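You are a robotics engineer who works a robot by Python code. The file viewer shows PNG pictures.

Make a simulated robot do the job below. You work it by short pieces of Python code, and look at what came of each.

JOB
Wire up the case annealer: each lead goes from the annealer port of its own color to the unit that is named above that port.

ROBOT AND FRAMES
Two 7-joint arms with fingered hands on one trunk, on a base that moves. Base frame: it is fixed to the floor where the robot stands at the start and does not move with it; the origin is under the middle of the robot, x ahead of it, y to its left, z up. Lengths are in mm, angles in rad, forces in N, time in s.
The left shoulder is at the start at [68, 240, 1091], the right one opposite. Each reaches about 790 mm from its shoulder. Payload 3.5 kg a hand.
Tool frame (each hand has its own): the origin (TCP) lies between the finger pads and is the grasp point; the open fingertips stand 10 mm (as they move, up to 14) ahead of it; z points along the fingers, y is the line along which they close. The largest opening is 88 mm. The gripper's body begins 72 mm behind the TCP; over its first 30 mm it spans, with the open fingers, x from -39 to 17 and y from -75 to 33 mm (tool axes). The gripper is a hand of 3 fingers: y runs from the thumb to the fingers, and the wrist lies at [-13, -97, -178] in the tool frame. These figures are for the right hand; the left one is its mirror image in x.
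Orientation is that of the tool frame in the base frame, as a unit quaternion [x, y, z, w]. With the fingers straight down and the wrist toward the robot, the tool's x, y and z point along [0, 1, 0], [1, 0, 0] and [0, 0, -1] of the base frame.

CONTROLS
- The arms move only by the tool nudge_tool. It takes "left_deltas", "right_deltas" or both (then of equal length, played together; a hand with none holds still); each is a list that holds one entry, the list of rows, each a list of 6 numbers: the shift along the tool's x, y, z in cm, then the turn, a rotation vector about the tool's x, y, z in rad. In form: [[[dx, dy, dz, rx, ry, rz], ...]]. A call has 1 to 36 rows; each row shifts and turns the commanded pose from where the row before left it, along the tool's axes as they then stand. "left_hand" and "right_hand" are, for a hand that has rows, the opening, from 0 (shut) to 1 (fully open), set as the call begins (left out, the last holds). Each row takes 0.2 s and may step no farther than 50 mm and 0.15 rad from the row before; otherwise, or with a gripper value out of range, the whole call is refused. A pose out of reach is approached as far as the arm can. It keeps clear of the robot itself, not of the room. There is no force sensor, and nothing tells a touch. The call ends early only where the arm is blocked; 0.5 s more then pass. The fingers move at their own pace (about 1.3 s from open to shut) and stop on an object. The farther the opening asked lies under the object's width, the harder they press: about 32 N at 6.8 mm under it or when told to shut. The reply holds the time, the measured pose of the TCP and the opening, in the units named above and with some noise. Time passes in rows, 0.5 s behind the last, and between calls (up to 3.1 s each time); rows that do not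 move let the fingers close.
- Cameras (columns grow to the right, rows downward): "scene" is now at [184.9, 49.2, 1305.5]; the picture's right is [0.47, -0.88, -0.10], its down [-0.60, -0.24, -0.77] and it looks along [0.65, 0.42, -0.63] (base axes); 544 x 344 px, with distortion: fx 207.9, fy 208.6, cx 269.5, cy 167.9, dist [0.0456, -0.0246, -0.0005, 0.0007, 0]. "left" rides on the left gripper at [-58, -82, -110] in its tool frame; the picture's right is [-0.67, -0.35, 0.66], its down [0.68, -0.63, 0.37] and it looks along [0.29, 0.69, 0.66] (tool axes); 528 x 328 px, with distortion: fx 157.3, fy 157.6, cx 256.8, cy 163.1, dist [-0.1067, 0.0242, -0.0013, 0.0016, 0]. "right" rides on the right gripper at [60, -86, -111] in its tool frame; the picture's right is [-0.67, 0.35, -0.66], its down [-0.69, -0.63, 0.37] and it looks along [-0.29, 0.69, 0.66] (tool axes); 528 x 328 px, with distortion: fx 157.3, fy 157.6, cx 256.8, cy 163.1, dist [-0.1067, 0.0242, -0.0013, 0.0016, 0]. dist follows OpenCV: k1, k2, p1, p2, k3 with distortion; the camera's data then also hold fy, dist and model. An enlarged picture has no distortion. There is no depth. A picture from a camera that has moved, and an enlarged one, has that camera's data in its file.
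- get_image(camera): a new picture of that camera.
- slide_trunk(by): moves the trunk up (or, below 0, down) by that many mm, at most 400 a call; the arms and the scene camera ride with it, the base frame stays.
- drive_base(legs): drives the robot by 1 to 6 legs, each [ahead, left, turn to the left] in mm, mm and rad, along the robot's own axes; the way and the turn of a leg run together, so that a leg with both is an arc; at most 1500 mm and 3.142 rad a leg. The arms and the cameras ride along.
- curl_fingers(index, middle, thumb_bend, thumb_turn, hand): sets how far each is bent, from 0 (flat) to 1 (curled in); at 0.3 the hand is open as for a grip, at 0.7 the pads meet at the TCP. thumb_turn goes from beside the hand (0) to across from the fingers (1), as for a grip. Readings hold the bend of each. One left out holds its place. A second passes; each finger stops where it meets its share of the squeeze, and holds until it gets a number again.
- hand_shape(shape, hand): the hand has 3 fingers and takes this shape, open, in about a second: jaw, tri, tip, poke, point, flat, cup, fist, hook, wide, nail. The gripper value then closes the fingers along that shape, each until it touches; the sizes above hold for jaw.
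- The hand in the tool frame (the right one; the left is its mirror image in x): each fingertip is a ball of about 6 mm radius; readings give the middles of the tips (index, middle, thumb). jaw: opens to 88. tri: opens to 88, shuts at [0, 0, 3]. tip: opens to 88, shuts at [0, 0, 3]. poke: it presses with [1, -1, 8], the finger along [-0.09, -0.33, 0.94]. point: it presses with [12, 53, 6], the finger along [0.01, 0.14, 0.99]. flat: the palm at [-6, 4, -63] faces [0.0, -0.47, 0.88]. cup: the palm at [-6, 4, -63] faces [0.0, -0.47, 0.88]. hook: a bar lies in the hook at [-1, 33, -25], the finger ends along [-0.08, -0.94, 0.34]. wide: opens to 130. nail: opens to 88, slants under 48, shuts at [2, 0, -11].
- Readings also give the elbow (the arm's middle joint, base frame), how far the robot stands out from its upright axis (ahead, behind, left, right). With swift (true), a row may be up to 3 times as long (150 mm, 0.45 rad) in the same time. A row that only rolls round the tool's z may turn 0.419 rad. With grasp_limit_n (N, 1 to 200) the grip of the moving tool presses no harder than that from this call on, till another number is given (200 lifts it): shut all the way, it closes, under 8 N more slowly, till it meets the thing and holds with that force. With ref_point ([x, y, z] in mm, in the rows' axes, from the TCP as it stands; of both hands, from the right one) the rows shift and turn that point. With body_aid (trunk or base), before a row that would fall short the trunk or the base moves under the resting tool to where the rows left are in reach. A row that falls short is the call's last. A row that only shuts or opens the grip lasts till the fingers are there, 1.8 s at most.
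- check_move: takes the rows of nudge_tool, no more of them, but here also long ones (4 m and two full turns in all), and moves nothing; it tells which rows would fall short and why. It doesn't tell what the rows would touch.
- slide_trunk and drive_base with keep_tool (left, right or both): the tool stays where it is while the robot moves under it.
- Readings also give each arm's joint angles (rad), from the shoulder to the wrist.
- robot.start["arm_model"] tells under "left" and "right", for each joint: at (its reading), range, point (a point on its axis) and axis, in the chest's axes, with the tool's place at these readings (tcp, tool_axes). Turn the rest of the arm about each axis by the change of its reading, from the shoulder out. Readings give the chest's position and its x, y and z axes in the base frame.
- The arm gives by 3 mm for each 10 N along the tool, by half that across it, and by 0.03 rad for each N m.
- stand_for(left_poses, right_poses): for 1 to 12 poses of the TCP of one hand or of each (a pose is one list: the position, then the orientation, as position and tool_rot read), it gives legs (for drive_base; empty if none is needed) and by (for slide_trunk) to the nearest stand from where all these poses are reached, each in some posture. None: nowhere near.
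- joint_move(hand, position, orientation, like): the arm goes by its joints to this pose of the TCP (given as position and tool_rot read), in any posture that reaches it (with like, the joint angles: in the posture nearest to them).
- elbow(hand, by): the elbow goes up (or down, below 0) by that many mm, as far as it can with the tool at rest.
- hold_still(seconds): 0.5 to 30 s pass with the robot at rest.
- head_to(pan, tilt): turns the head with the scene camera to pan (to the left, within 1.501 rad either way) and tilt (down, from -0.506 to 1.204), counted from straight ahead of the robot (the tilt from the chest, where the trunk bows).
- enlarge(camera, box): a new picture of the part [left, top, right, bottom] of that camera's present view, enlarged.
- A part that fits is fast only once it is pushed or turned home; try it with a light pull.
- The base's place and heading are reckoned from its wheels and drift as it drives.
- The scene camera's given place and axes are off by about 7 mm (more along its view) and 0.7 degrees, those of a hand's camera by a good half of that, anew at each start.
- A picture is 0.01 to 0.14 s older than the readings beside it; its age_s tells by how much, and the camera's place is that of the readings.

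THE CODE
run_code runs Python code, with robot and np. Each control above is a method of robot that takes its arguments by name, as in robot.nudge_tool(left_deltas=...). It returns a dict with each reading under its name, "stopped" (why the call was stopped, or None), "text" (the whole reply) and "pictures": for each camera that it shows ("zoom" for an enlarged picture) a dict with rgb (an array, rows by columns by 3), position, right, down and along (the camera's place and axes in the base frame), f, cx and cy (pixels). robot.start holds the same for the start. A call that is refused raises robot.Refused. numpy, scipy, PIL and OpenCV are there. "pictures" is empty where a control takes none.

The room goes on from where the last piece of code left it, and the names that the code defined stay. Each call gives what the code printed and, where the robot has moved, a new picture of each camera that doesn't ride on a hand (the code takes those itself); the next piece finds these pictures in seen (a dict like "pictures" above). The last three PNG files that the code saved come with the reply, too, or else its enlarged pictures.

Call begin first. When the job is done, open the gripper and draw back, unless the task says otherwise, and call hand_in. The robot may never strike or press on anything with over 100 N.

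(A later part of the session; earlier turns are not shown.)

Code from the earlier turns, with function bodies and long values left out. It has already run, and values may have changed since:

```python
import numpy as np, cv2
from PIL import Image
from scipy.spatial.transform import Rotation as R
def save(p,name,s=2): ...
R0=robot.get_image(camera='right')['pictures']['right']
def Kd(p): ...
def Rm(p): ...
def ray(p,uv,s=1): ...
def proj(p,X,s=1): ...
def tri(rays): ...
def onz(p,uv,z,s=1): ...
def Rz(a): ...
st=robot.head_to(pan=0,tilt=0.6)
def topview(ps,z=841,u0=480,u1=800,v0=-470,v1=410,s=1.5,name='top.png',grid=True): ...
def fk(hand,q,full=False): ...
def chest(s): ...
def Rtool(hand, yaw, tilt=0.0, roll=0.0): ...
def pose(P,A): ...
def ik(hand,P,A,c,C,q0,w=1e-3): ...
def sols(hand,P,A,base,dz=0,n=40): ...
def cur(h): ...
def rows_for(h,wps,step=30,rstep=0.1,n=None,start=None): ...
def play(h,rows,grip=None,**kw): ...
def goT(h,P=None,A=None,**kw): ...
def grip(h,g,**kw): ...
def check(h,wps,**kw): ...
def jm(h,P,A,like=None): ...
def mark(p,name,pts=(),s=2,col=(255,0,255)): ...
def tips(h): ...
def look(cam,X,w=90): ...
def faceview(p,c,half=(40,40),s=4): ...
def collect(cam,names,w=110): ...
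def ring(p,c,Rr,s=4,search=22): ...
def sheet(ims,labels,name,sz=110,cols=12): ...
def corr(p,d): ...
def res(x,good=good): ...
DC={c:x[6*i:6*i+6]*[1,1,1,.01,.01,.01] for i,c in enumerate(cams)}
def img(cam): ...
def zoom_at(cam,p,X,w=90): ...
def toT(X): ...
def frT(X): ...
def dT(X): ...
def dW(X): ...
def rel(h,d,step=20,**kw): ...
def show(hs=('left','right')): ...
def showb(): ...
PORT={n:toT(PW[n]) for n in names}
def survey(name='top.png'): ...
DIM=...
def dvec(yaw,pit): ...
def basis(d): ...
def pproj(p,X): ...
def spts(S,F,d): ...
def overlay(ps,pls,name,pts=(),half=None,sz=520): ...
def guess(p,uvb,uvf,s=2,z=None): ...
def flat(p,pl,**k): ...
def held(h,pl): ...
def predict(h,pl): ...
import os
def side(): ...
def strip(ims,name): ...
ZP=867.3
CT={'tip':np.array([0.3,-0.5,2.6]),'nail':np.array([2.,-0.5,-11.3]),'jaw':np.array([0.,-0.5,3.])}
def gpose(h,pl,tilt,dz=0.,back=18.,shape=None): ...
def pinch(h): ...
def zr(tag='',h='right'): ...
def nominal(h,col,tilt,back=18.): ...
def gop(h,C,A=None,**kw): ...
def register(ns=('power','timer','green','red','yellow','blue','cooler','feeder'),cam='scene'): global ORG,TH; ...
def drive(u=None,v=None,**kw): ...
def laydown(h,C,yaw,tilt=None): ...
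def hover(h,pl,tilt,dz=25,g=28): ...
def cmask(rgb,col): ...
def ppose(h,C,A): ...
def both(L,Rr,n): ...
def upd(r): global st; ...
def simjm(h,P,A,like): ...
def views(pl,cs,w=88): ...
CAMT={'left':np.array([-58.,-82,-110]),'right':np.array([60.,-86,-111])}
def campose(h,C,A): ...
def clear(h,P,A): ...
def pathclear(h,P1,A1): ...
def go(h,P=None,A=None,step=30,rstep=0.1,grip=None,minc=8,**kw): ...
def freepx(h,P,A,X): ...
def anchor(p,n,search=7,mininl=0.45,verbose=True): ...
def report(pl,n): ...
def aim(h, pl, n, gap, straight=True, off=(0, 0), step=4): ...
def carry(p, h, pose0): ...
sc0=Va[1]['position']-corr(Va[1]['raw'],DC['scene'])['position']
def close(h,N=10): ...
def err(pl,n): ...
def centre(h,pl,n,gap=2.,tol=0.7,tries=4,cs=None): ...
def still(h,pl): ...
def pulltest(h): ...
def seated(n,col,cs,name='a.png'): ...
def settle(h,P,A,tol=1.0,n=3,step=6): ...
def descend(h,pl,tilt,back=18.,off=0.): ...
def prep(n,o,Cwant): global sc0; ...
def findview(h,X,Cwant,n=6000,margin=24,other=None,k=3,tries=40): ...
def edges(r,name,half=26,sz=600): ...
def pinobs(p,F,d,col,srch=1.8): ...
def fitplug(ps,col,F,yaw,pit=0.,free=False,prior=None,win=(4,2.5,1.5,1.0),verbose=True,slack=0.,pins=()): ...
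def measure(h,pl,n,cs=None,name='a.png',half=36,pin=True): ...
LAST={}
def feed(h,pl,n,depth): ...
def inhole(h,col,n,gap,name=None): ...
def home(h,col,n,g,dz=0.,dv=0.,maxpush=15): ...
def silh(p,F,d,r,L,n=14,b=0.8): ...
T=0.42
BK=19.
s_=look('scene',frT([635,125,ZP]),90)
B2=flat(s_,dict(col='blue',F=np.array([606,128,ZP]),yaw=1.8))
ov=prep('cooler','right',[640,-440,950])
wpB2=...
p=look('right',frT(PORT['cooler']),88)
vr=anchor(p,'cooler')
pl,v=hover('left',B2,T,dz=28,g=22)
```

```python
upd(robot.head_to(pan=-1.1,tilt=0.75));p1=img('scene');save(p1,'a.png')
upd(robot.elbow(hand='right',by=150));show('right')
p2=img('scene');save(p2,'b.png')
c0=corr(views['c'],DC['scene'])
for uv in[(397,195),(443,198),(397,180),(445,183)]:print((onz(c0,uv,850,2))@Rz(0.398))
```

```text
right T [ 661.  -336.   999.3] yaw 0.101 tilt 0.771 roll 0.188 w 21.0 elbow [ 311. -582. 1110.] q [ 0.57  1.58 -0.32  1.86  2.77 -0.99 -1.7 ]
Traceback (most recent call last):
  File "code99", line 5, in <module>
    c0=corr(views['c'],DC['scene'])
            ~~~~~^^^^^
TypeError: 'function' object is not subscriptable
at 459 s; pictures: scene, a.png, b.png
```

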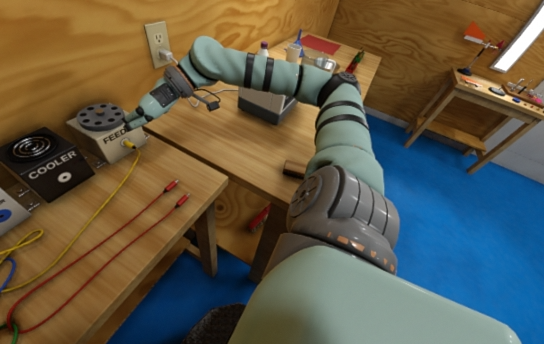

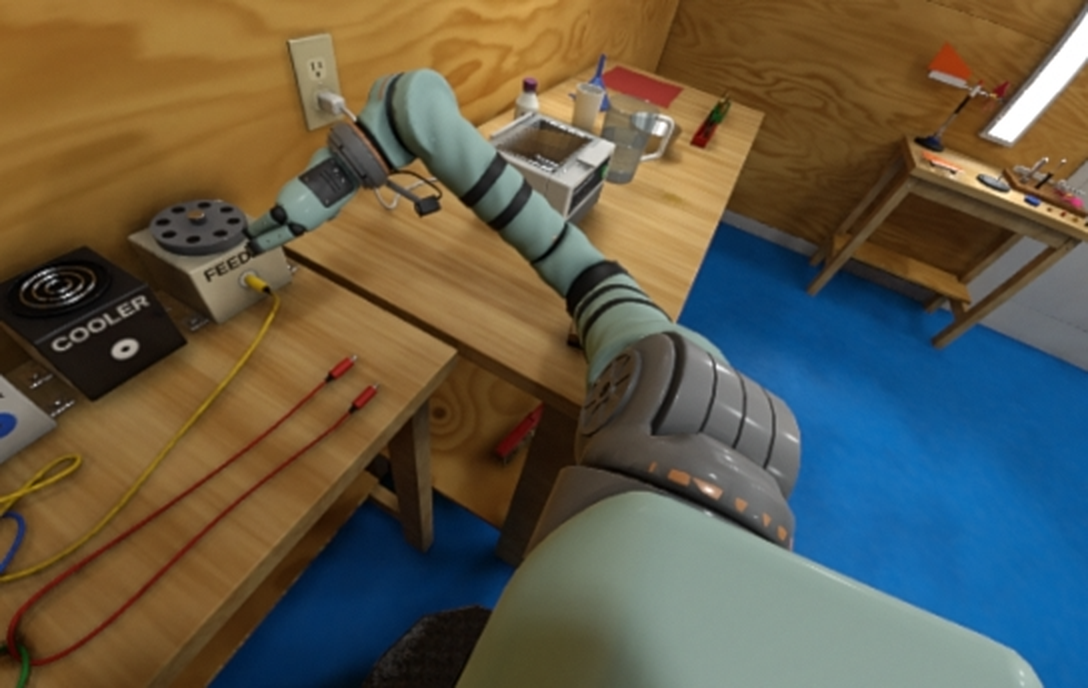

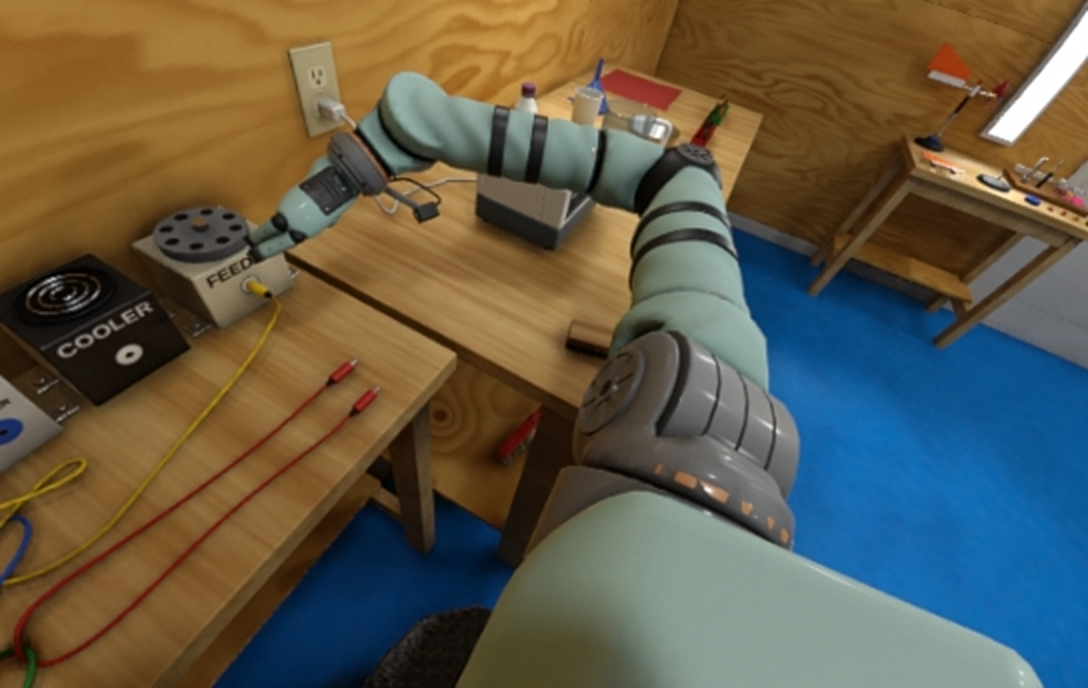

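```python
r0=corr(R0,DC['right'])
for uv in[(553,505),(556,543),(572,503),(577,540)]:print('start',(onz(r0,uv,865,2)@Rz(0.398)).round())
for uv in[(572,321),(566,346),(612,330),(605,356)]:print('now',toT(onz(p2,uv,865,2)).round())
print('corner start',(onz(r0,(513,593),850,2)@Rz(0.398)).round())
topview([r0],z=865,u0=200,u1=480,v0=-700,v1=-420,s=2,name='a.png');topview([p2],z=865,u0=200,u1=480,v0=-700,v1=-420,s=2,name='b.png')
strip([Image.open('a.png').copy(),Image.open('b.png').copy()],'c.png');os.remove('a.png');os.remove('b.png')
```

```text
start [ 375. -528.  865.]
start [ 314. -536.  865.]
start [ 381. -581.  865.]
start [ 318. -594.  865.]
now [ 378. -581.  865.]
now [ 364. -529.  865.]
now [ 318. -602.  865.]
now [ 308. -546.  865.]
corner start [ 243. -455.  850.]
at 459 s; pictures: c.png
```

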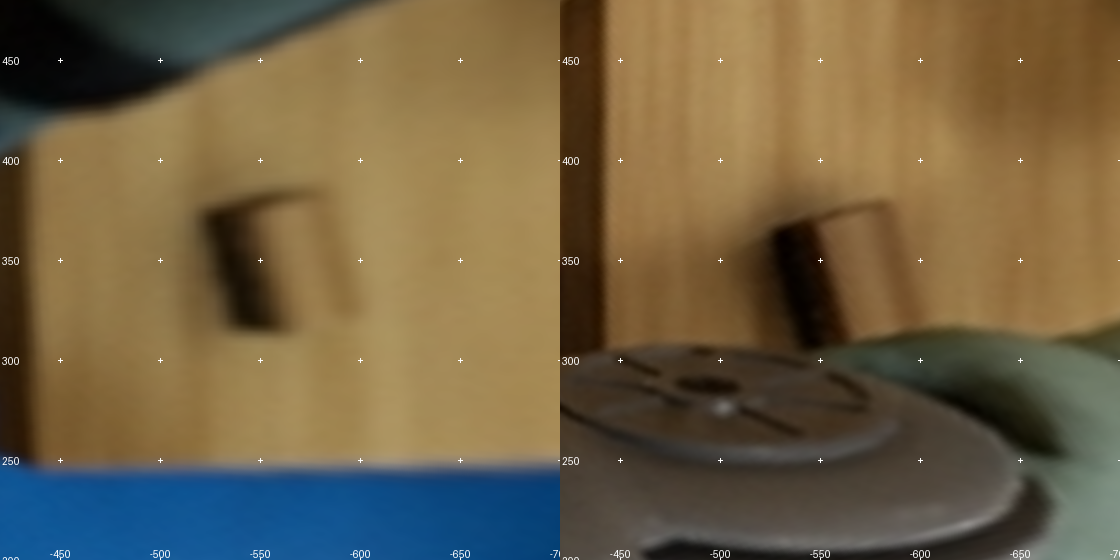

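```python
def goe(h,P,A,zmin=1050,step=15,rstep=0.06,ch=2):
    c=pathclear(h,P,A)
    if c[0]<8 and c[0]<clear(h,*cur(h))[0]-0.5: raise RuntimeError('too close %s'%(c,))
    rows=rows_for(h,[(P,A)],step,rstep)
    for i in range(0,len(rows),ch):
        r=play(h,rows[i:i+ch]);z=st[h+'_elbow'][2]
        if r.get('stopped') or 'short' in r['text']:return False
        if z<zmin:
            upd(robot.elbow(hand=h,by=float(zmin+50-z)));z2=st[h+'_elbow'][2];print('  elbow',round(z),'->',round(z2))
            if z2<985:print('elbow stays low, stop');return False
    return True
upd(robot.head_to(pan=-0.25,tilt=0.7))
print(goe('right',*ov[1]));show('right');P,A=cur('right');print(toT(P+A@CAMT['right']))
p=look('right',frT(PORT['cooler']),88);vr=anchor(p,'cooler');LAST['right']=vr['position']-p['position'];save(vr,'b.png',1)
```

```text
elbow 1036 -> 1049
  elbow 1016 -> 1018
  elbow 1003 -> 1005
True
right T [ 687.5 -316.2  971.1] yaw 0.243 tilt 1.034 roll 0.216 w 21.0 elbow [ 350. -558. 1005.] q [ 0.61  1.22 -0.23  1.62  2.86 -1.35 -1.96]
[ 633.611 -457.926  952.656]
 anchor right cooler [ 0.  -2.3  1.1] r 11.3 inl 1.00
at 466 s; pictures: scene, b.png
```

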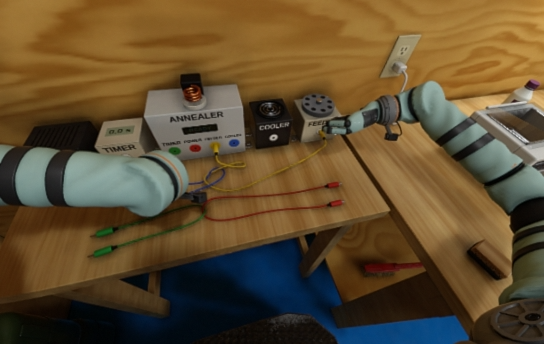

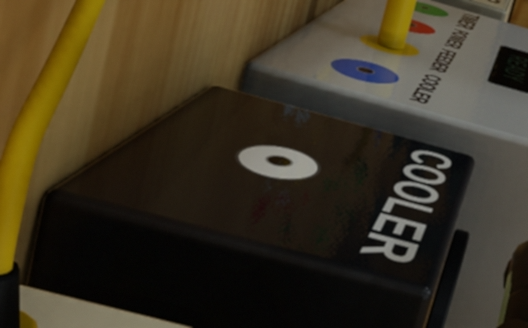

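```python
def setsc(n):
    global sc0
    p=look('scene',frT(PORT[n]),88);q=anchor(p,n);sc0=q['position']-p['position']
setsc('cooler')
B2['F']=(B2['F']+pl['F'])/2;B2['yaw']=1.82
descend('left',B2,T,BK);close('left',10)
rel('left',[0,0,12],step=6);zr(h='left');v1=look('left',frT(pinch('left')),160);save(v1,'b.png',1)
assert st['left_grip_width']>4
play('left',rows_for('left',wpB2,22,0.12));zr(h='left')
pl=nominal('left','blue',T,BK);aim('left',pl,'cooler',8,step=8)
pl=measure('left',pl,'cooler',half=45);print(st['t']);show()
```

```text
anchor scene cooler [0.  0.1 0.3] r 11.2 inl 1.00
down [609.7 109.5 868.1] [-2.7, 17.4, -9.8] [-1.6, -17.6, -11.5] 22.3
  aim [610.4 108.8 867.3]
shut [609.8 109.6 868.1] [-3.0, 9.3, -11.0] [-2.3, -13.2, -11.7] 10.0
t 470.6
 [611.1 109.8 880.4] [-2.7, 8.9, -10.4] [-1.5, -12.2, -12.4] 8.2
 [ 693.6 -207.8  902.1] [-3.4, 7.8, -10.9] [-1.5, -12.2, -12.4] 7.6
  pin [(2, 'off 0.25 w 2.80 sc 0.59 ratio 2.7')]
blue F [ 722.17 -208.    902.43] yaw -0.029 pit 0.195  n [45, 19, 39] med 0.05 sd [0.22 0.38 0.18 0.01 0.01] off [-0.9  0.2 -0.1  0.1 -0.   0. ]
  slack [1.0, 0.4, 0.15] vs predicted [-0.5 -0.3  0.8] -0.024 0.197
tip-port [-9.36 -2.65  3.98] front-port [-18.68  -2.38   2.13] yaw -0.029 pit 0.195
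477.1
left T [ 710.6 -209.9  892. ] yaw -0.002 tilt 0.418 roll 0.005 w 7.6 elbow [ 540.  157. 1033.] q [ 1.51  0.28 -1.06  1.34  1.4  -1.13 -0.08]
right T [ 687.9 -316.2  971. ] yaw 0.244 tilt 1.034 roll 0.217 w 21.0 elbow [ 349. -554. 1000.] q [ 0.61  1.22 -0.23  1.63  2.86 -1.35 -1.96]
at 477 s; pictures: scene, b.png, a.png
```

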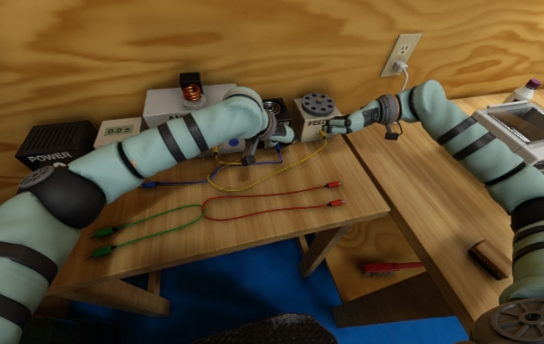

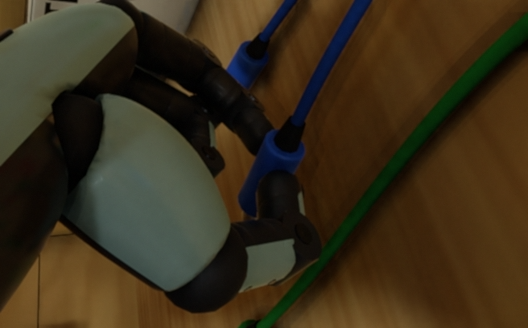

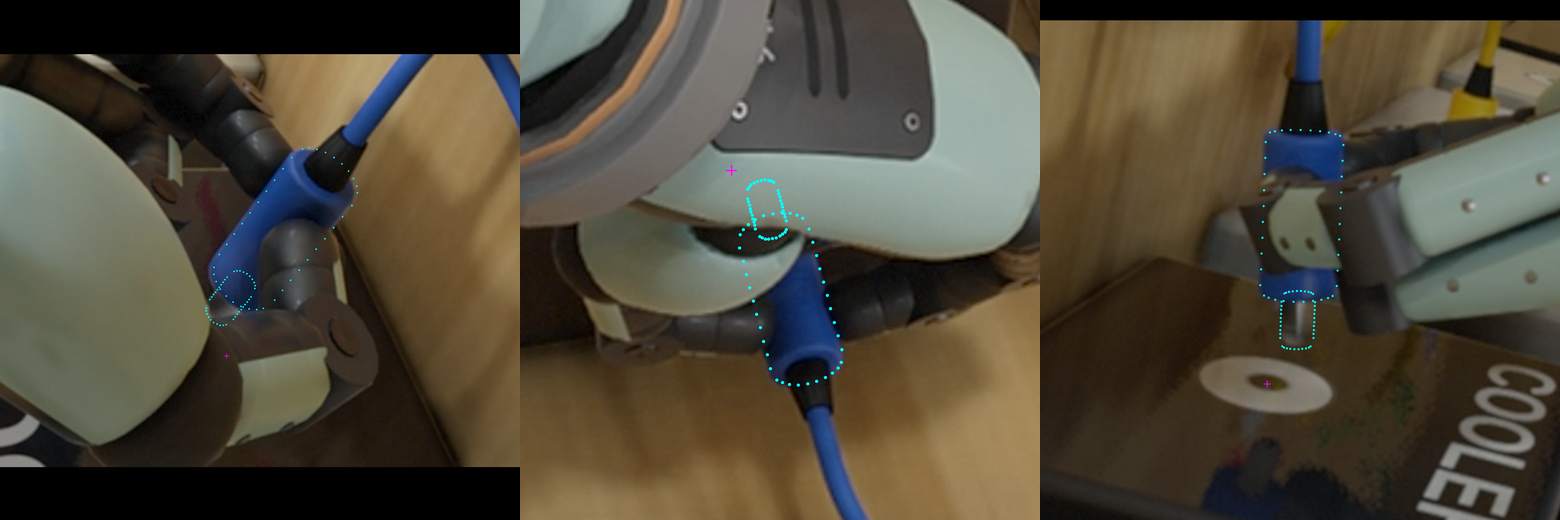

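```python
def aim(h,pl,n,gap,straight=True,off=(0,0),step=4,roll=0.,dry=False):
    P,A=cur(h);tip=frT(pl['F']+pl['d']*DIM[pl['col']]['pl']);Q=np.eye(3)
    if straight:
        a_=dW(pl['d']);b_=dW([1,0,0]);ax=np.cross(a_,b_);Q=R.from_rotvec(ax/np.linalg.norm(ax)*np.arcsin(np.linalg.norm(ax))).as_matrix()
    Q=R.from_rotvec(dW([roll,0,0])).as_matrix()@Q;P1=frT(PORT[n]+[-gap,off[0],off[1]])+Q@(P-tip)
    if dry:return clear(h,P1,Q@A)
    go(h,P1,Q@A,step=step,rstep=0.05,minc=2)
print([aim('left',pl,'cooler',-5,roll=r_,dry=True) for r_ in(0,0.1,0.2)])
aim('left',pl,'cooler',5,roll=0.15);pl=measure('left',pl,'cooler',name=None)
pl=feed('left',pl,'cooler',5.)
```

```text
[(1.8, 'flange', 'annealer'), (8.5, 'knuck', 'cooler'), (8.5, 'knuck', 'cooler')]
  pin [(2, 'off -0.40 w 2.80 sc 0.75 ratio 2.5')]
blue F [ 727.86 -204.64  901.22] yaw -0.008 pit 0.002  n [42, 49, 29] med 0.06 sd [0.23 0.36 0.18 0.01 0.01] off [-0.9 -0.  -0.1  0.2 -0.   0. ]
  slack [1.0, 0.4, 0.15] vs predicted [ 0.2 -1.3  0.3] -0.006 -0.006
tip-port [-3.49  0.9   0.94] front-port [-12.99   0.98   0.92] yaw -0.008 pit 0.002
  pin [(2, 'off 0.05 w 2.80 sc 0.74 ratio 2.9')]
blue F [ 728.8  -205.33  899.93] yaw 0.004 pit 0.014  n [44, 46, 25] med 0.05 sd [0.24 0.36 0.18 0.01 0.  ] off [-0.3  0.4 -0.1  0.2  0.   0. ]
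  slack [1.0, 0.4, 0.15] vs predicted [0.9 0.9 0.1] 0.004 0.016
tip-port [-2.56  0.32 -0.24] front-port [-12.06   0.29  -0.37] yaw 0.004 pit 0.014
fed [ 716.2 -208.5  902.5] [-3.4, 7.8, -10.9] [-3.0, -11.8, -11.6] 8.0
blue F [ 734.27 -205.7   900.83] yaw 0.007 pit 0.048  n [43, 47, 21] med 0.06 sd [0.31 0.38 0.35 0.01 0.02] off [-0.3  0.2 -0.  -0.1 -0.  -0. ]
  slack [1.0, 0.4, 0.15] vs predicted [-0.7  0.8  0.2] 0.003 0.034
tip-port [ 2.9  -0.02  0.98] front-port [-6.59 -0.08  0.53] yaw 0.007 pit 0.048
t 481.0
at 481 s; pictures: scene, a.png, b.png
```

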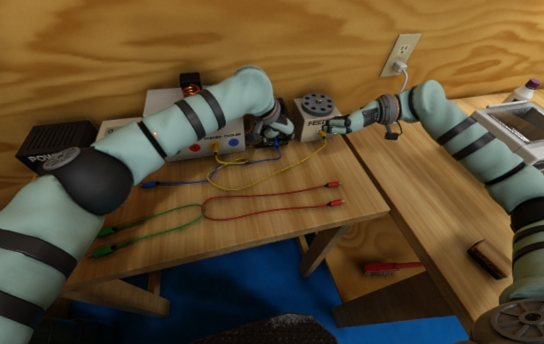

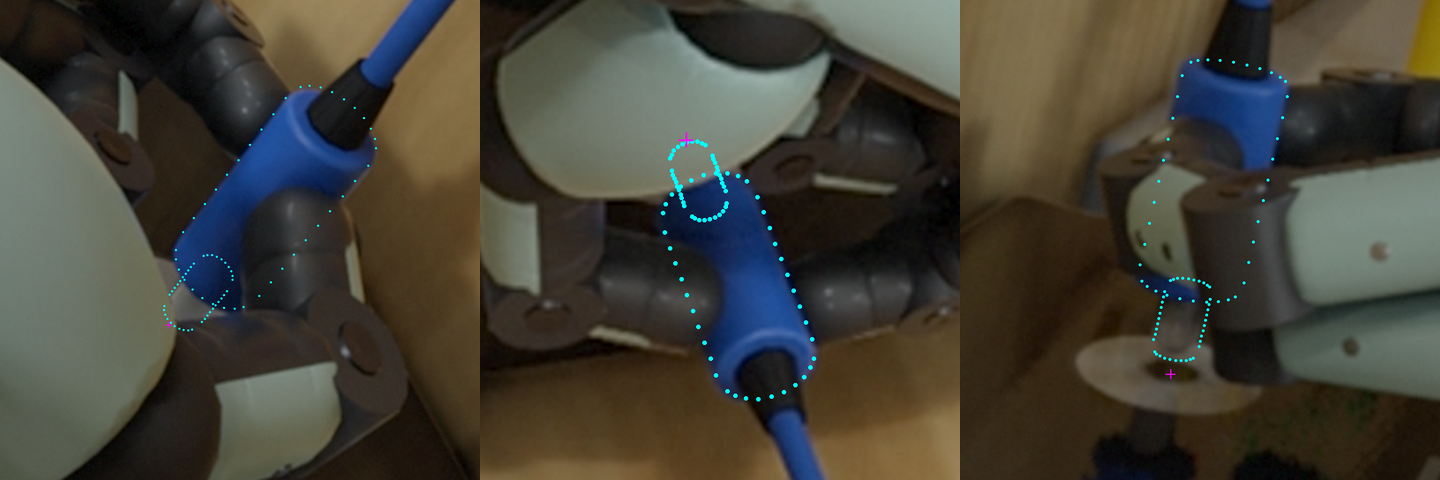

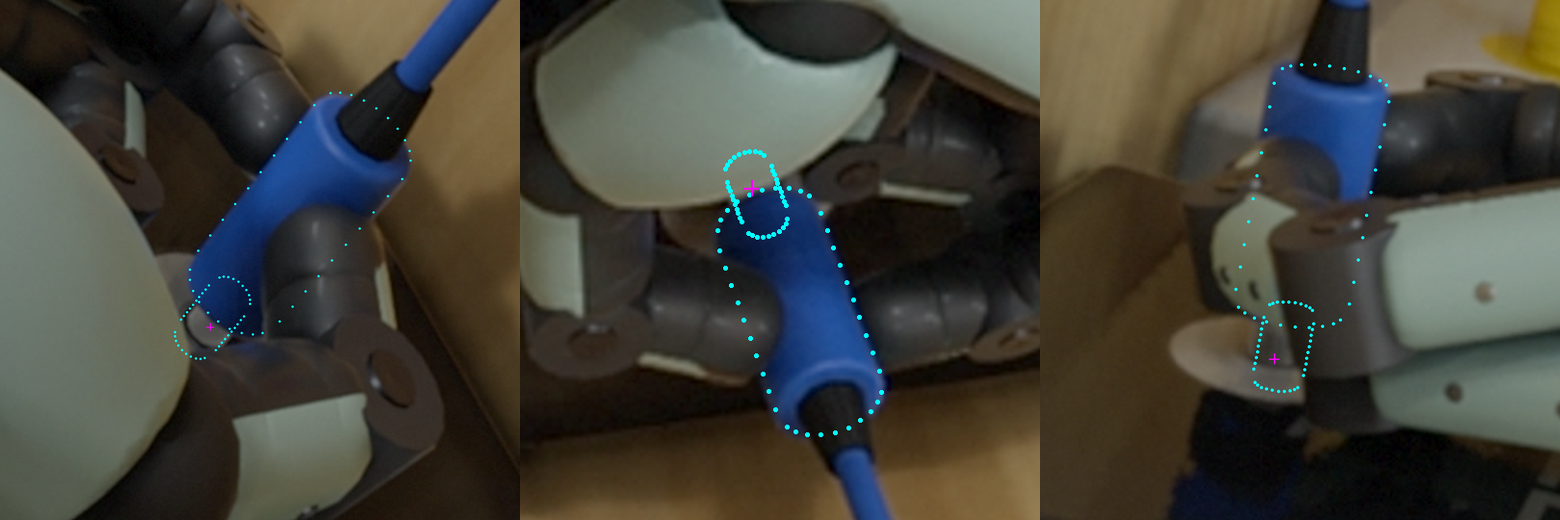

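```python
NOFRONT=True
rel('left',[3,0,0],step=1.5);g=inhole('left','blue','cooler',4.5)
rel('left',[2,0,0],step=1.5);g=inhole('left','blue','cooler',g-0.5,'a.png');show('left')
```

```text
gap 5.75 yaw -0.010 pit 0.037 pinch [-22.   -1.8   0.9] w 8.1
Traceback (most recent call last):
  File "code104", line 4, in <module>
    rel('left',[2,0,0],step=1.5);g=inhole('left','blue','cooler',g-0.5,'a.png');show('left')
    ~~~^^^^^^^^^^^^^^^^^^^^^^^^^
  File "code17", line 16, in rel
    def rel(h,d,step=20,**kw): return go(h,cur(h)[0]+dW(d),None,step=step,**kw)
                                      ~~^^^^^^^^^^^^^^^^^^^^^^^^^^^^^^^^^^^^^^^
  File "code60", line 18, in go
    if c[0]<minc and c[0]<clear(h,*cur(h))[0]-0.5: raise RuntimeError('too close %s'%(c,))
                                                   ^^^^^^^^^^^^^^^^^^^^^^^^^^^^^^^^^^^^^^^
RuntimeError: too close (6.5, 'knuck', 'cooler')
at 482 s; pictures: scene, 1077_zoom.png, 1079_zoom.png, 1081_zoom.png
```

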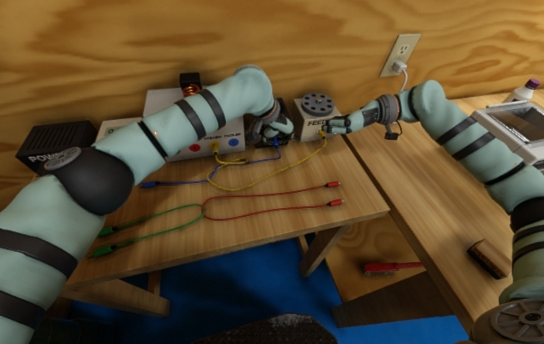

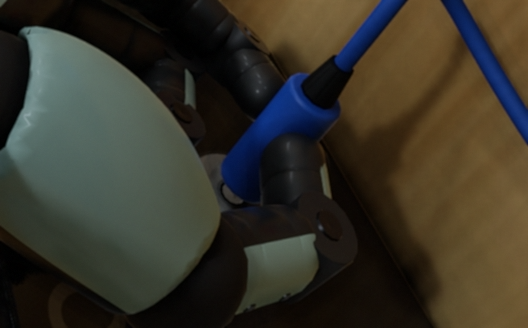

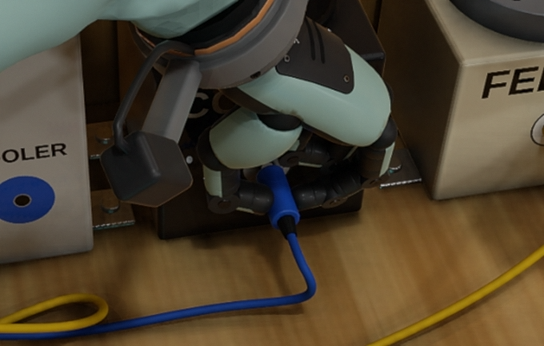

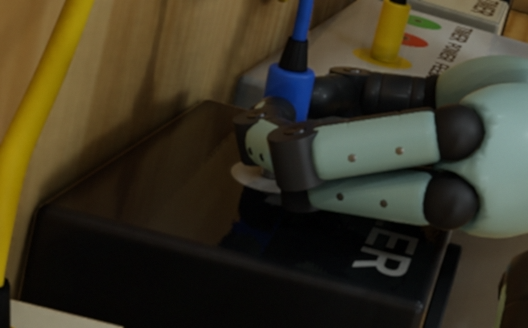

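```python
def lean(h,da):
    P,A=cur(h);f=np.array(st[h+'_fingertips']);c=P+A@(CT['nail']*[1 if h=='right' else -1,1,1]);ax=A[:,1]*np.sign(A[:,1]@dW([0,-1,0]))
    Q=R.from_rotvec(ax*da).as_matrix();go(h,c+Q@(P-c),Q@A,rstep=0.05,step=5,minc=2)
lean('left',0.25);show('left');g=inhole('left','blue','cooler',g,'a.png')
grip('left',0.,grasp_limit_n=30);upd(robot.hold_still(seconds=0.5));g=inhole('left','blue','cooler',g)
for d in (4,3):
    rel('left',[d,0,0],step=1.7,minc=2);g=inhole('left','blue','cooler',g*0.7,'b.png')
    if g<0.8:break
print(clear('left',*cur('left')))
```

```text
left T [ 726.6 -207.   891.8] yaw -0.049 tilt 0.476 roll -0.151 w 8.2 elbow [ 539.  129. 1055.] q [ 1.61  0.22 -1.12  1.22  1.4  -1.23 -0.06]
  gap 5.14 yaw 0.018 pit 0.035 pinch [-21.2  -2.4   0.6] w 8.2
  gap 5.18 yaw 0.022 pit 0.078 pinch [-21.4  -2.6   0.6] w 4.4
  gap 2.70 yaw 0.039 pit 0.069 pinch [-19.   -2.7   1.1] w 4.4
  gap 0.51 yaw 0.040 pit 0.043 pinch [-15.3  -1.5   2.4] w 4.3
(15.7, 'knuck', 'cooler')
at 486 s; pictures: scene, a.png, b.png
```

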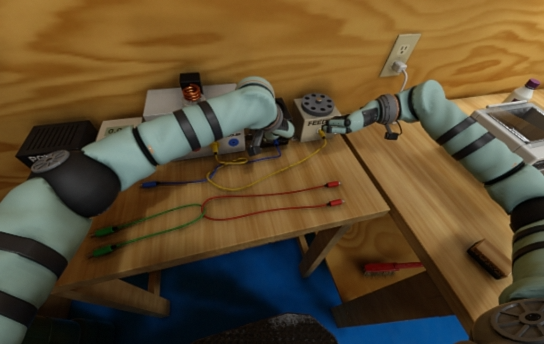

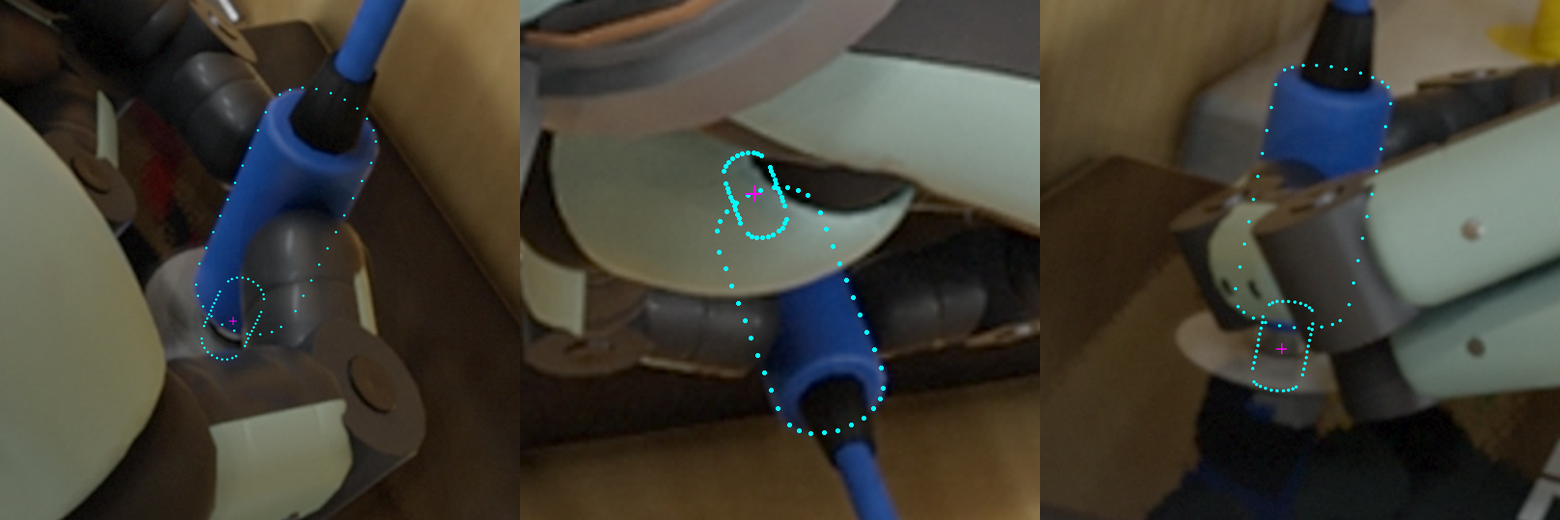

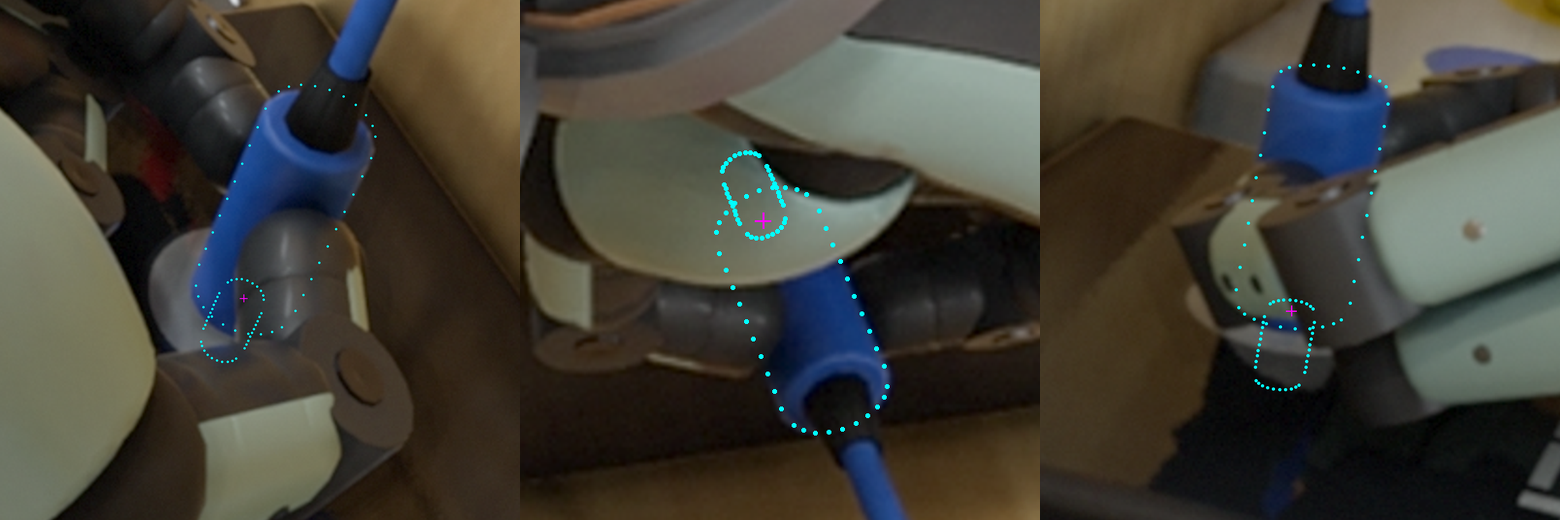

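```python
rel('left',[1.5,0,0],minc=2);g=inhole('left','blue','cooler',0.3)
rel('left',[-3,0,0],step=2)
pulltest('left')
rel('left',[-14,0,35],step=8);rel('left',[-45,50,45],step=15)
seated('cooler','blue',('scene','left','right'));show()
```

```text
gap 2.50 yaw 0.053 pit 0.035 pinch [-14.8  -1.6   2.7] w 4.3
light [ 728.1 -208.9  901.9] [-2.6, 10.1, -11.1] [-1.5, -12.6, -12.7] 8.9
pulled [ 723.6 -206.5  900.9] [-2.8, 9.1, -10.2] [-0.7, -13.2, -11.6] 9.2
open [ 723.5 -207.   902.4] [-2.0, 16.2, -10.1] [-0.7, -16.9, -12.1] 20.2
blue F [ 740.42 -205.43  900.24] yaw -0.016 pit 0.014  n [41, 45, 46] med 0.20 sd [0.26 0.2  0.18 0.01 0.01] off [-0.2 -0.2  0.   0.  -0.   0. ]
cooler [1.5, 0.15, 0.15] gap 0.43
left T [ 671.5 -154.2  974.2] yaw -0.042 tilt 0.472 roll -0.150 w 20.2 elbow [ 550.  196. 1099.] q [ 1.68  0.48 -1.07  1.66  1.57 -1.46  0.24]
right T [ 687.3 -317.3  970.5] yaw 0.244 tilt 1.034 roll 0.217 w 21.0 elbow [ 352. -557. 1004.] q [ 0.61  1.22 -0.23  1.63  2.86 -1.35 -1.96]
at 495 s; pictures: scene, a.png
```

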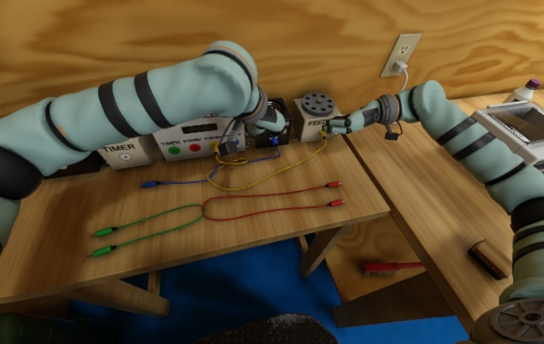

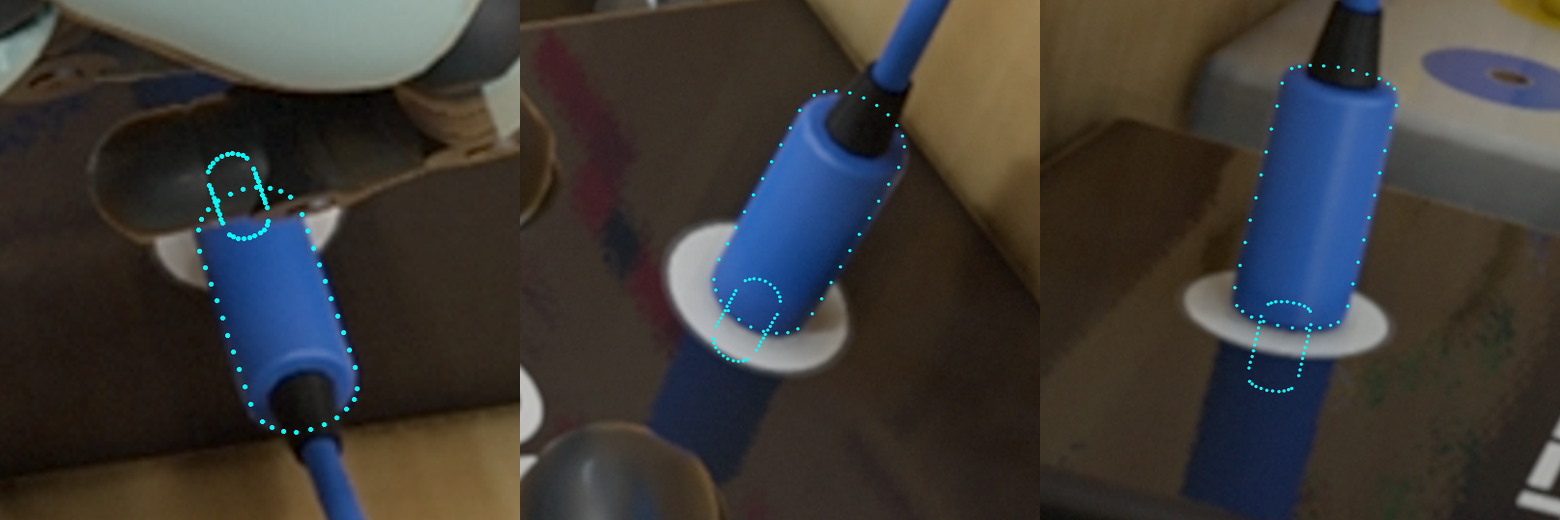

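```python
NOFRONT=False
V=[anchor(look(c_,frT(PORT['cooler']-[10,0,0]),88),'cooler') for c_ in('left','right')]
r=fitplug(V,'blue',PORT['cooler']-[.4,0,0],0,0,slack=.15,free=True,win=(1.5,1,1));print(PORT['cooler']-r['F']);edges(r,'b.png',half=24)
goT('left',[610,0,1040],Rtool('left',0.2,0.45));goT('left',[590,230,1050],Rtool('left',0.4,0.45));show('left')
upd(robot.head_to(pan=0,tilt=0.75));survey('a.png')
s_=look('scene',frT([665,0,ZP]),110);save(s_,'c.png')
```

```text
anchor left cooler [ 0.  -0.3  0.3] r 11.2 inl 0.81
 anchor right cooler [ 0.  -0.3  0.2] r 11.3 inl 0.81
blue F [ 741.01 -205.51  900.34] yaw -0.031 pit 0.016 r 6.54 L 28.30 n [67, 66] med 0.06 sd [0.17 0.2  0.15 0.01 0.01] off [ 0. -0.  0.  0.]
[-0.16  -0.116 -0.046]
left T [ 587.5  226.4 1050. ] yaw 0.401 tilt 0.451 roll -0.004 w 20.2 elbow [ 257.  465. 1216.] q [ 1.08  2.01 -0.6   2.31  2.19 -0.88 -0.31]
at 501 s; pictures: scene, b.png, a.png, c.png
```

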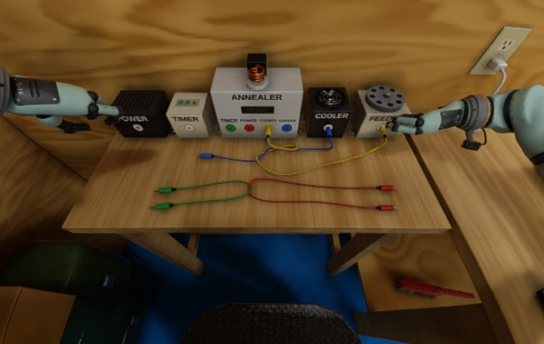

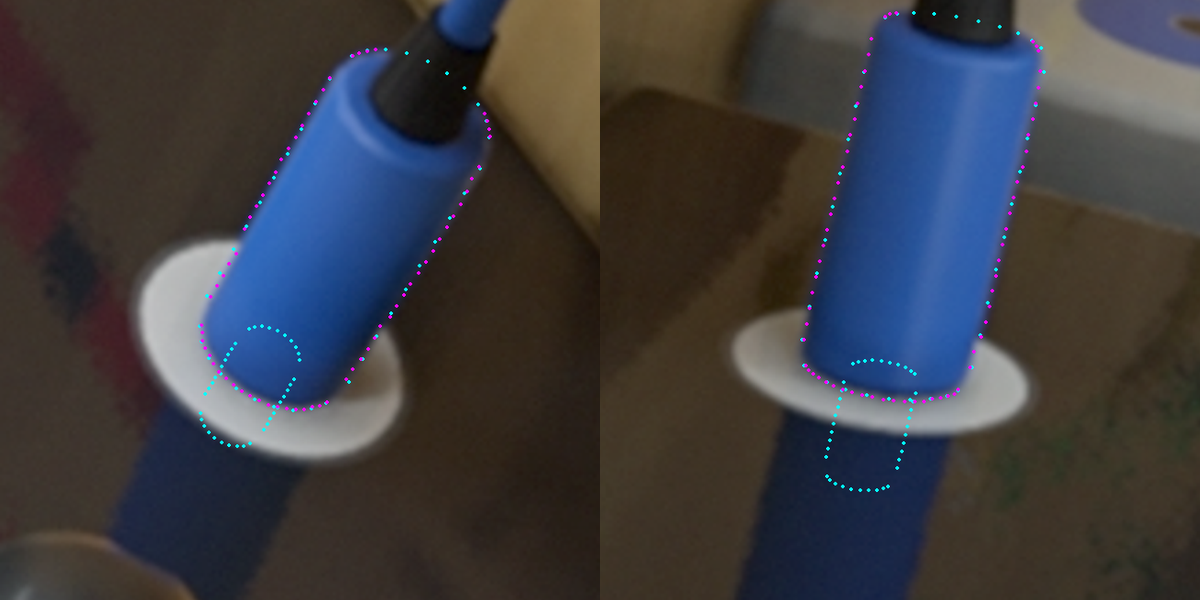

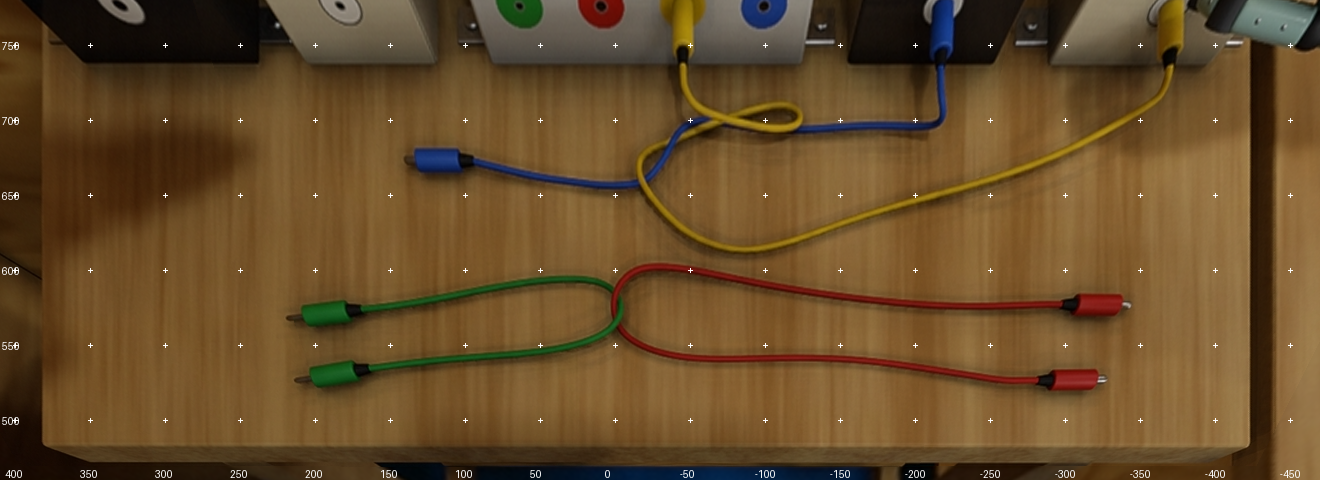

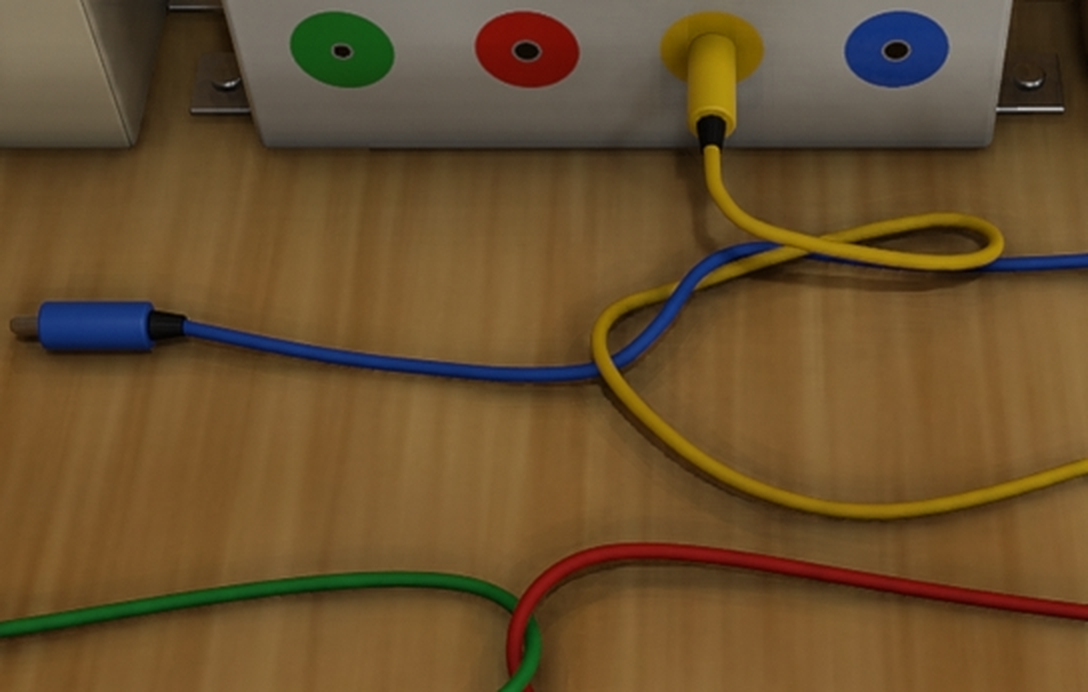

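```python
for k in DIM:DIM[k]['r']=6.4
T=0.5;BK=20.
B1=flat(s_,dict(col='blue',F=np.array([673,132,ZP]),yaw=1.55))
print(goe('right',cur('right')[0]+dW([0,95,5]),cur('right')[1],zmin=1020));show('right')
p=look('right',frT(PORT['blue']),88);vr=anchor(p,'blue');LAST['right']=vr['position']-p['position'];save(vr,'b.png',1);setsc('blue')
goT('left',[620,150,1010],Rtool('left',0.7,T));upd(robot.elbow(hand='left',by=1090-st['left_elbow'][2]));show('left')
Ain=Rtool('left',0,T,0.2)
wp=[ppose('left',[665,95,915],Rtool('left',1.3,T)),ppose('left',[660,20,940],Rtool('left',0.6,T)),ppose('left',[665,-70,940],Rtool('left',0.1,T,0.1)),ppose('left',[680,-97,925],Ain),ppose('left',[695,-96,903],Ain)]
check('left',[gpose('left',B1,T,50,BK),gpose('left',B1,T,0,BK)]+wp,step=60,rstep=0.2);print([clear('left',*w)[0] for w in wp])
go('left',*gpose('left',B1,T,55,BK))
pl,v=hover('left',B1,T,dz=28,g=22)
overlay([v],[pl],'a.png',half=45,pts=tips('left'));zr(h='left')
```

```text
blue F [672.9  131.31 867.3 ] yaw 1.568 pit 0.000  n [66] med 0.08 sd [0.14 0.13 0.01 0.01 0.01] 
  elbow 983 -> 1016
  elbow 997 -> 1028
  elbow 1007 -> 1043
True
right T [ 689.9 -220.3  978.9] yaw 0.247 tilt 1.030 roll 0.218 w 21.0 elbow [ 385. -549. 1033.] q [ 0.85  1.26 -0.58  1.8   2.77 -0.95 -2.04]
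 anchor right blue [ 0.  -0.9 -0.3] r 14.0 inl 1.00
 anchor scene blue [ 0.  -0.1  0.4] r 14.0 inl 1.00
left T [ 619.   151.7 1009.3] yaw 0.697 tilt 0.498 roll -0.001 w 20.2 elbow [ 411.  439. 1091.] q [ 1.11  1.32 -0.51  2.41  1.63 -1.7   0.78]
every row is in reach
left fingertips at the last pose, as now bent (base frame): [[687.0, 170.0, 899.0], [675.0, 180.0, 933.0], [674.0, 200.0, 908.0]]
[55.3, 72.9, 76.1, 63.2, 48.2]
blue F [671.96 131.03 867.3 ] yaw 1.574 pit 0.003  n [68] med 0.08 sd [0.15 0.21 0.01 0.01 0.01] 
left T [672.9 119.2 886.7] yaw 1.569 tilt 0.501 roll -0.005 w 21.0 elbow [ 509.  326. 1051.] q [ 1.39  0.86 -1.18  2.03  1.58 -2.42  2.08]
 [672.5 112.1 895.7] [-2.0, 16.2, -10.1] [-1.1, -17.9, -11.9] 21.0
at 513 s; pictures: scene, b.png, a.png
```

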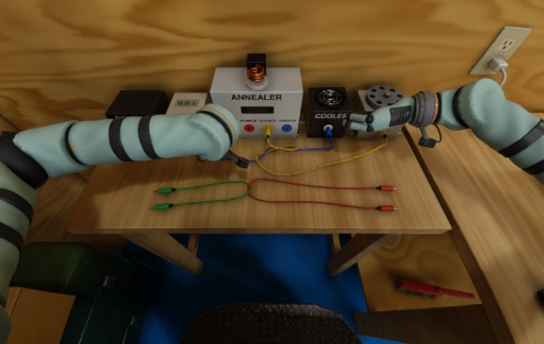

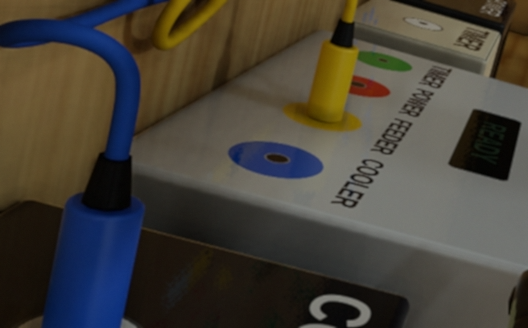

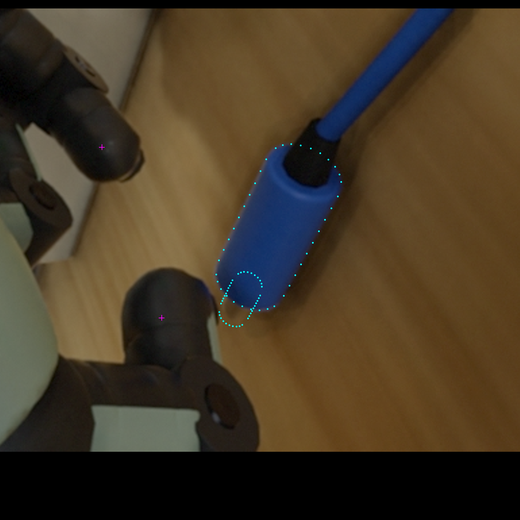

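```python
B1['F']=(B1['F']+pl['F'])/2;B1['yaw']=1.57
descend('left',B1,T,BK);close('left',10)
rel('left',[0,0,12],step=6);zr(h='left');v1=look('left',frT(pinch('left')),160);save(v1,'b.png',1)
assert st['left_grip_width']>4
play('left',rows_for('left',wp,22,0.12));zr(h='left')
pl=nominal('left','blue',T,BK);aim('left',pl,'blue',9,step=8)
pl=measure('left',pl,'blue',half=50);print(st['t']);show()
```

```text
down [673.1 112.2 866.7] [-2.0, 16.2, -10.1] [-1.1, -17.9, -11.9] 21.4
  aim [672.4 111.2 867.3]
shut [672.3 112.1 867.1] [-2.8, 9.6, -11.1] [-1.5, -11.5, -11.0] 9.7
t 518.0
 [674.  112.  878.6] [-3.6, 8.9, -10.4] [-1.5, -11.5, -11.0] 8.2
 [694.4 -94.  900.1] [-3.6, 8.9, -10.4] [-4.0, -12.2, -11.4] 7.6
  pin [(2, 'off 0.15 w 2.80 sc 0.68 ratio 4.1')]
blue F [720.63 -95.87 903.54] yaw -0.002 pit 0.086  n [38, 18, 22] med 0.06 sd [0.22 0.4  0.19 0.01 0.01] off [ 0.3 -0.2 -0.   0.   0.   0. ]
  slack [1.0, 0.4, 0.15] vs predicted [-0.3  0.7  2.4] 0.001 0.08
tip-port [-10.64  -0.61   3.8 ] front-port [-20.11  -0.6    2.99] yaw -0.002 pit 0.086
524.0
left T [709.5 -96.6 893.2] yaw -0.113 tilt 0.495 roll -0.202 w 7.6 elbow [ 536.  237. 1031.] q [ 1.44  0.54 -1.03  1.65  1.43 -1.39 -0.03]
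right T [ 690.1 -221.8  978.1] yaw 0.242 tilt 1.033 roll 0.219 w 21.0 elbow [ 386. -548. 1036.] q [ 0.85  1.26 -0.58  1.81  2.77 -0.94 -2.04]
at 524 s; pictures: scene, b.png, a.png
```

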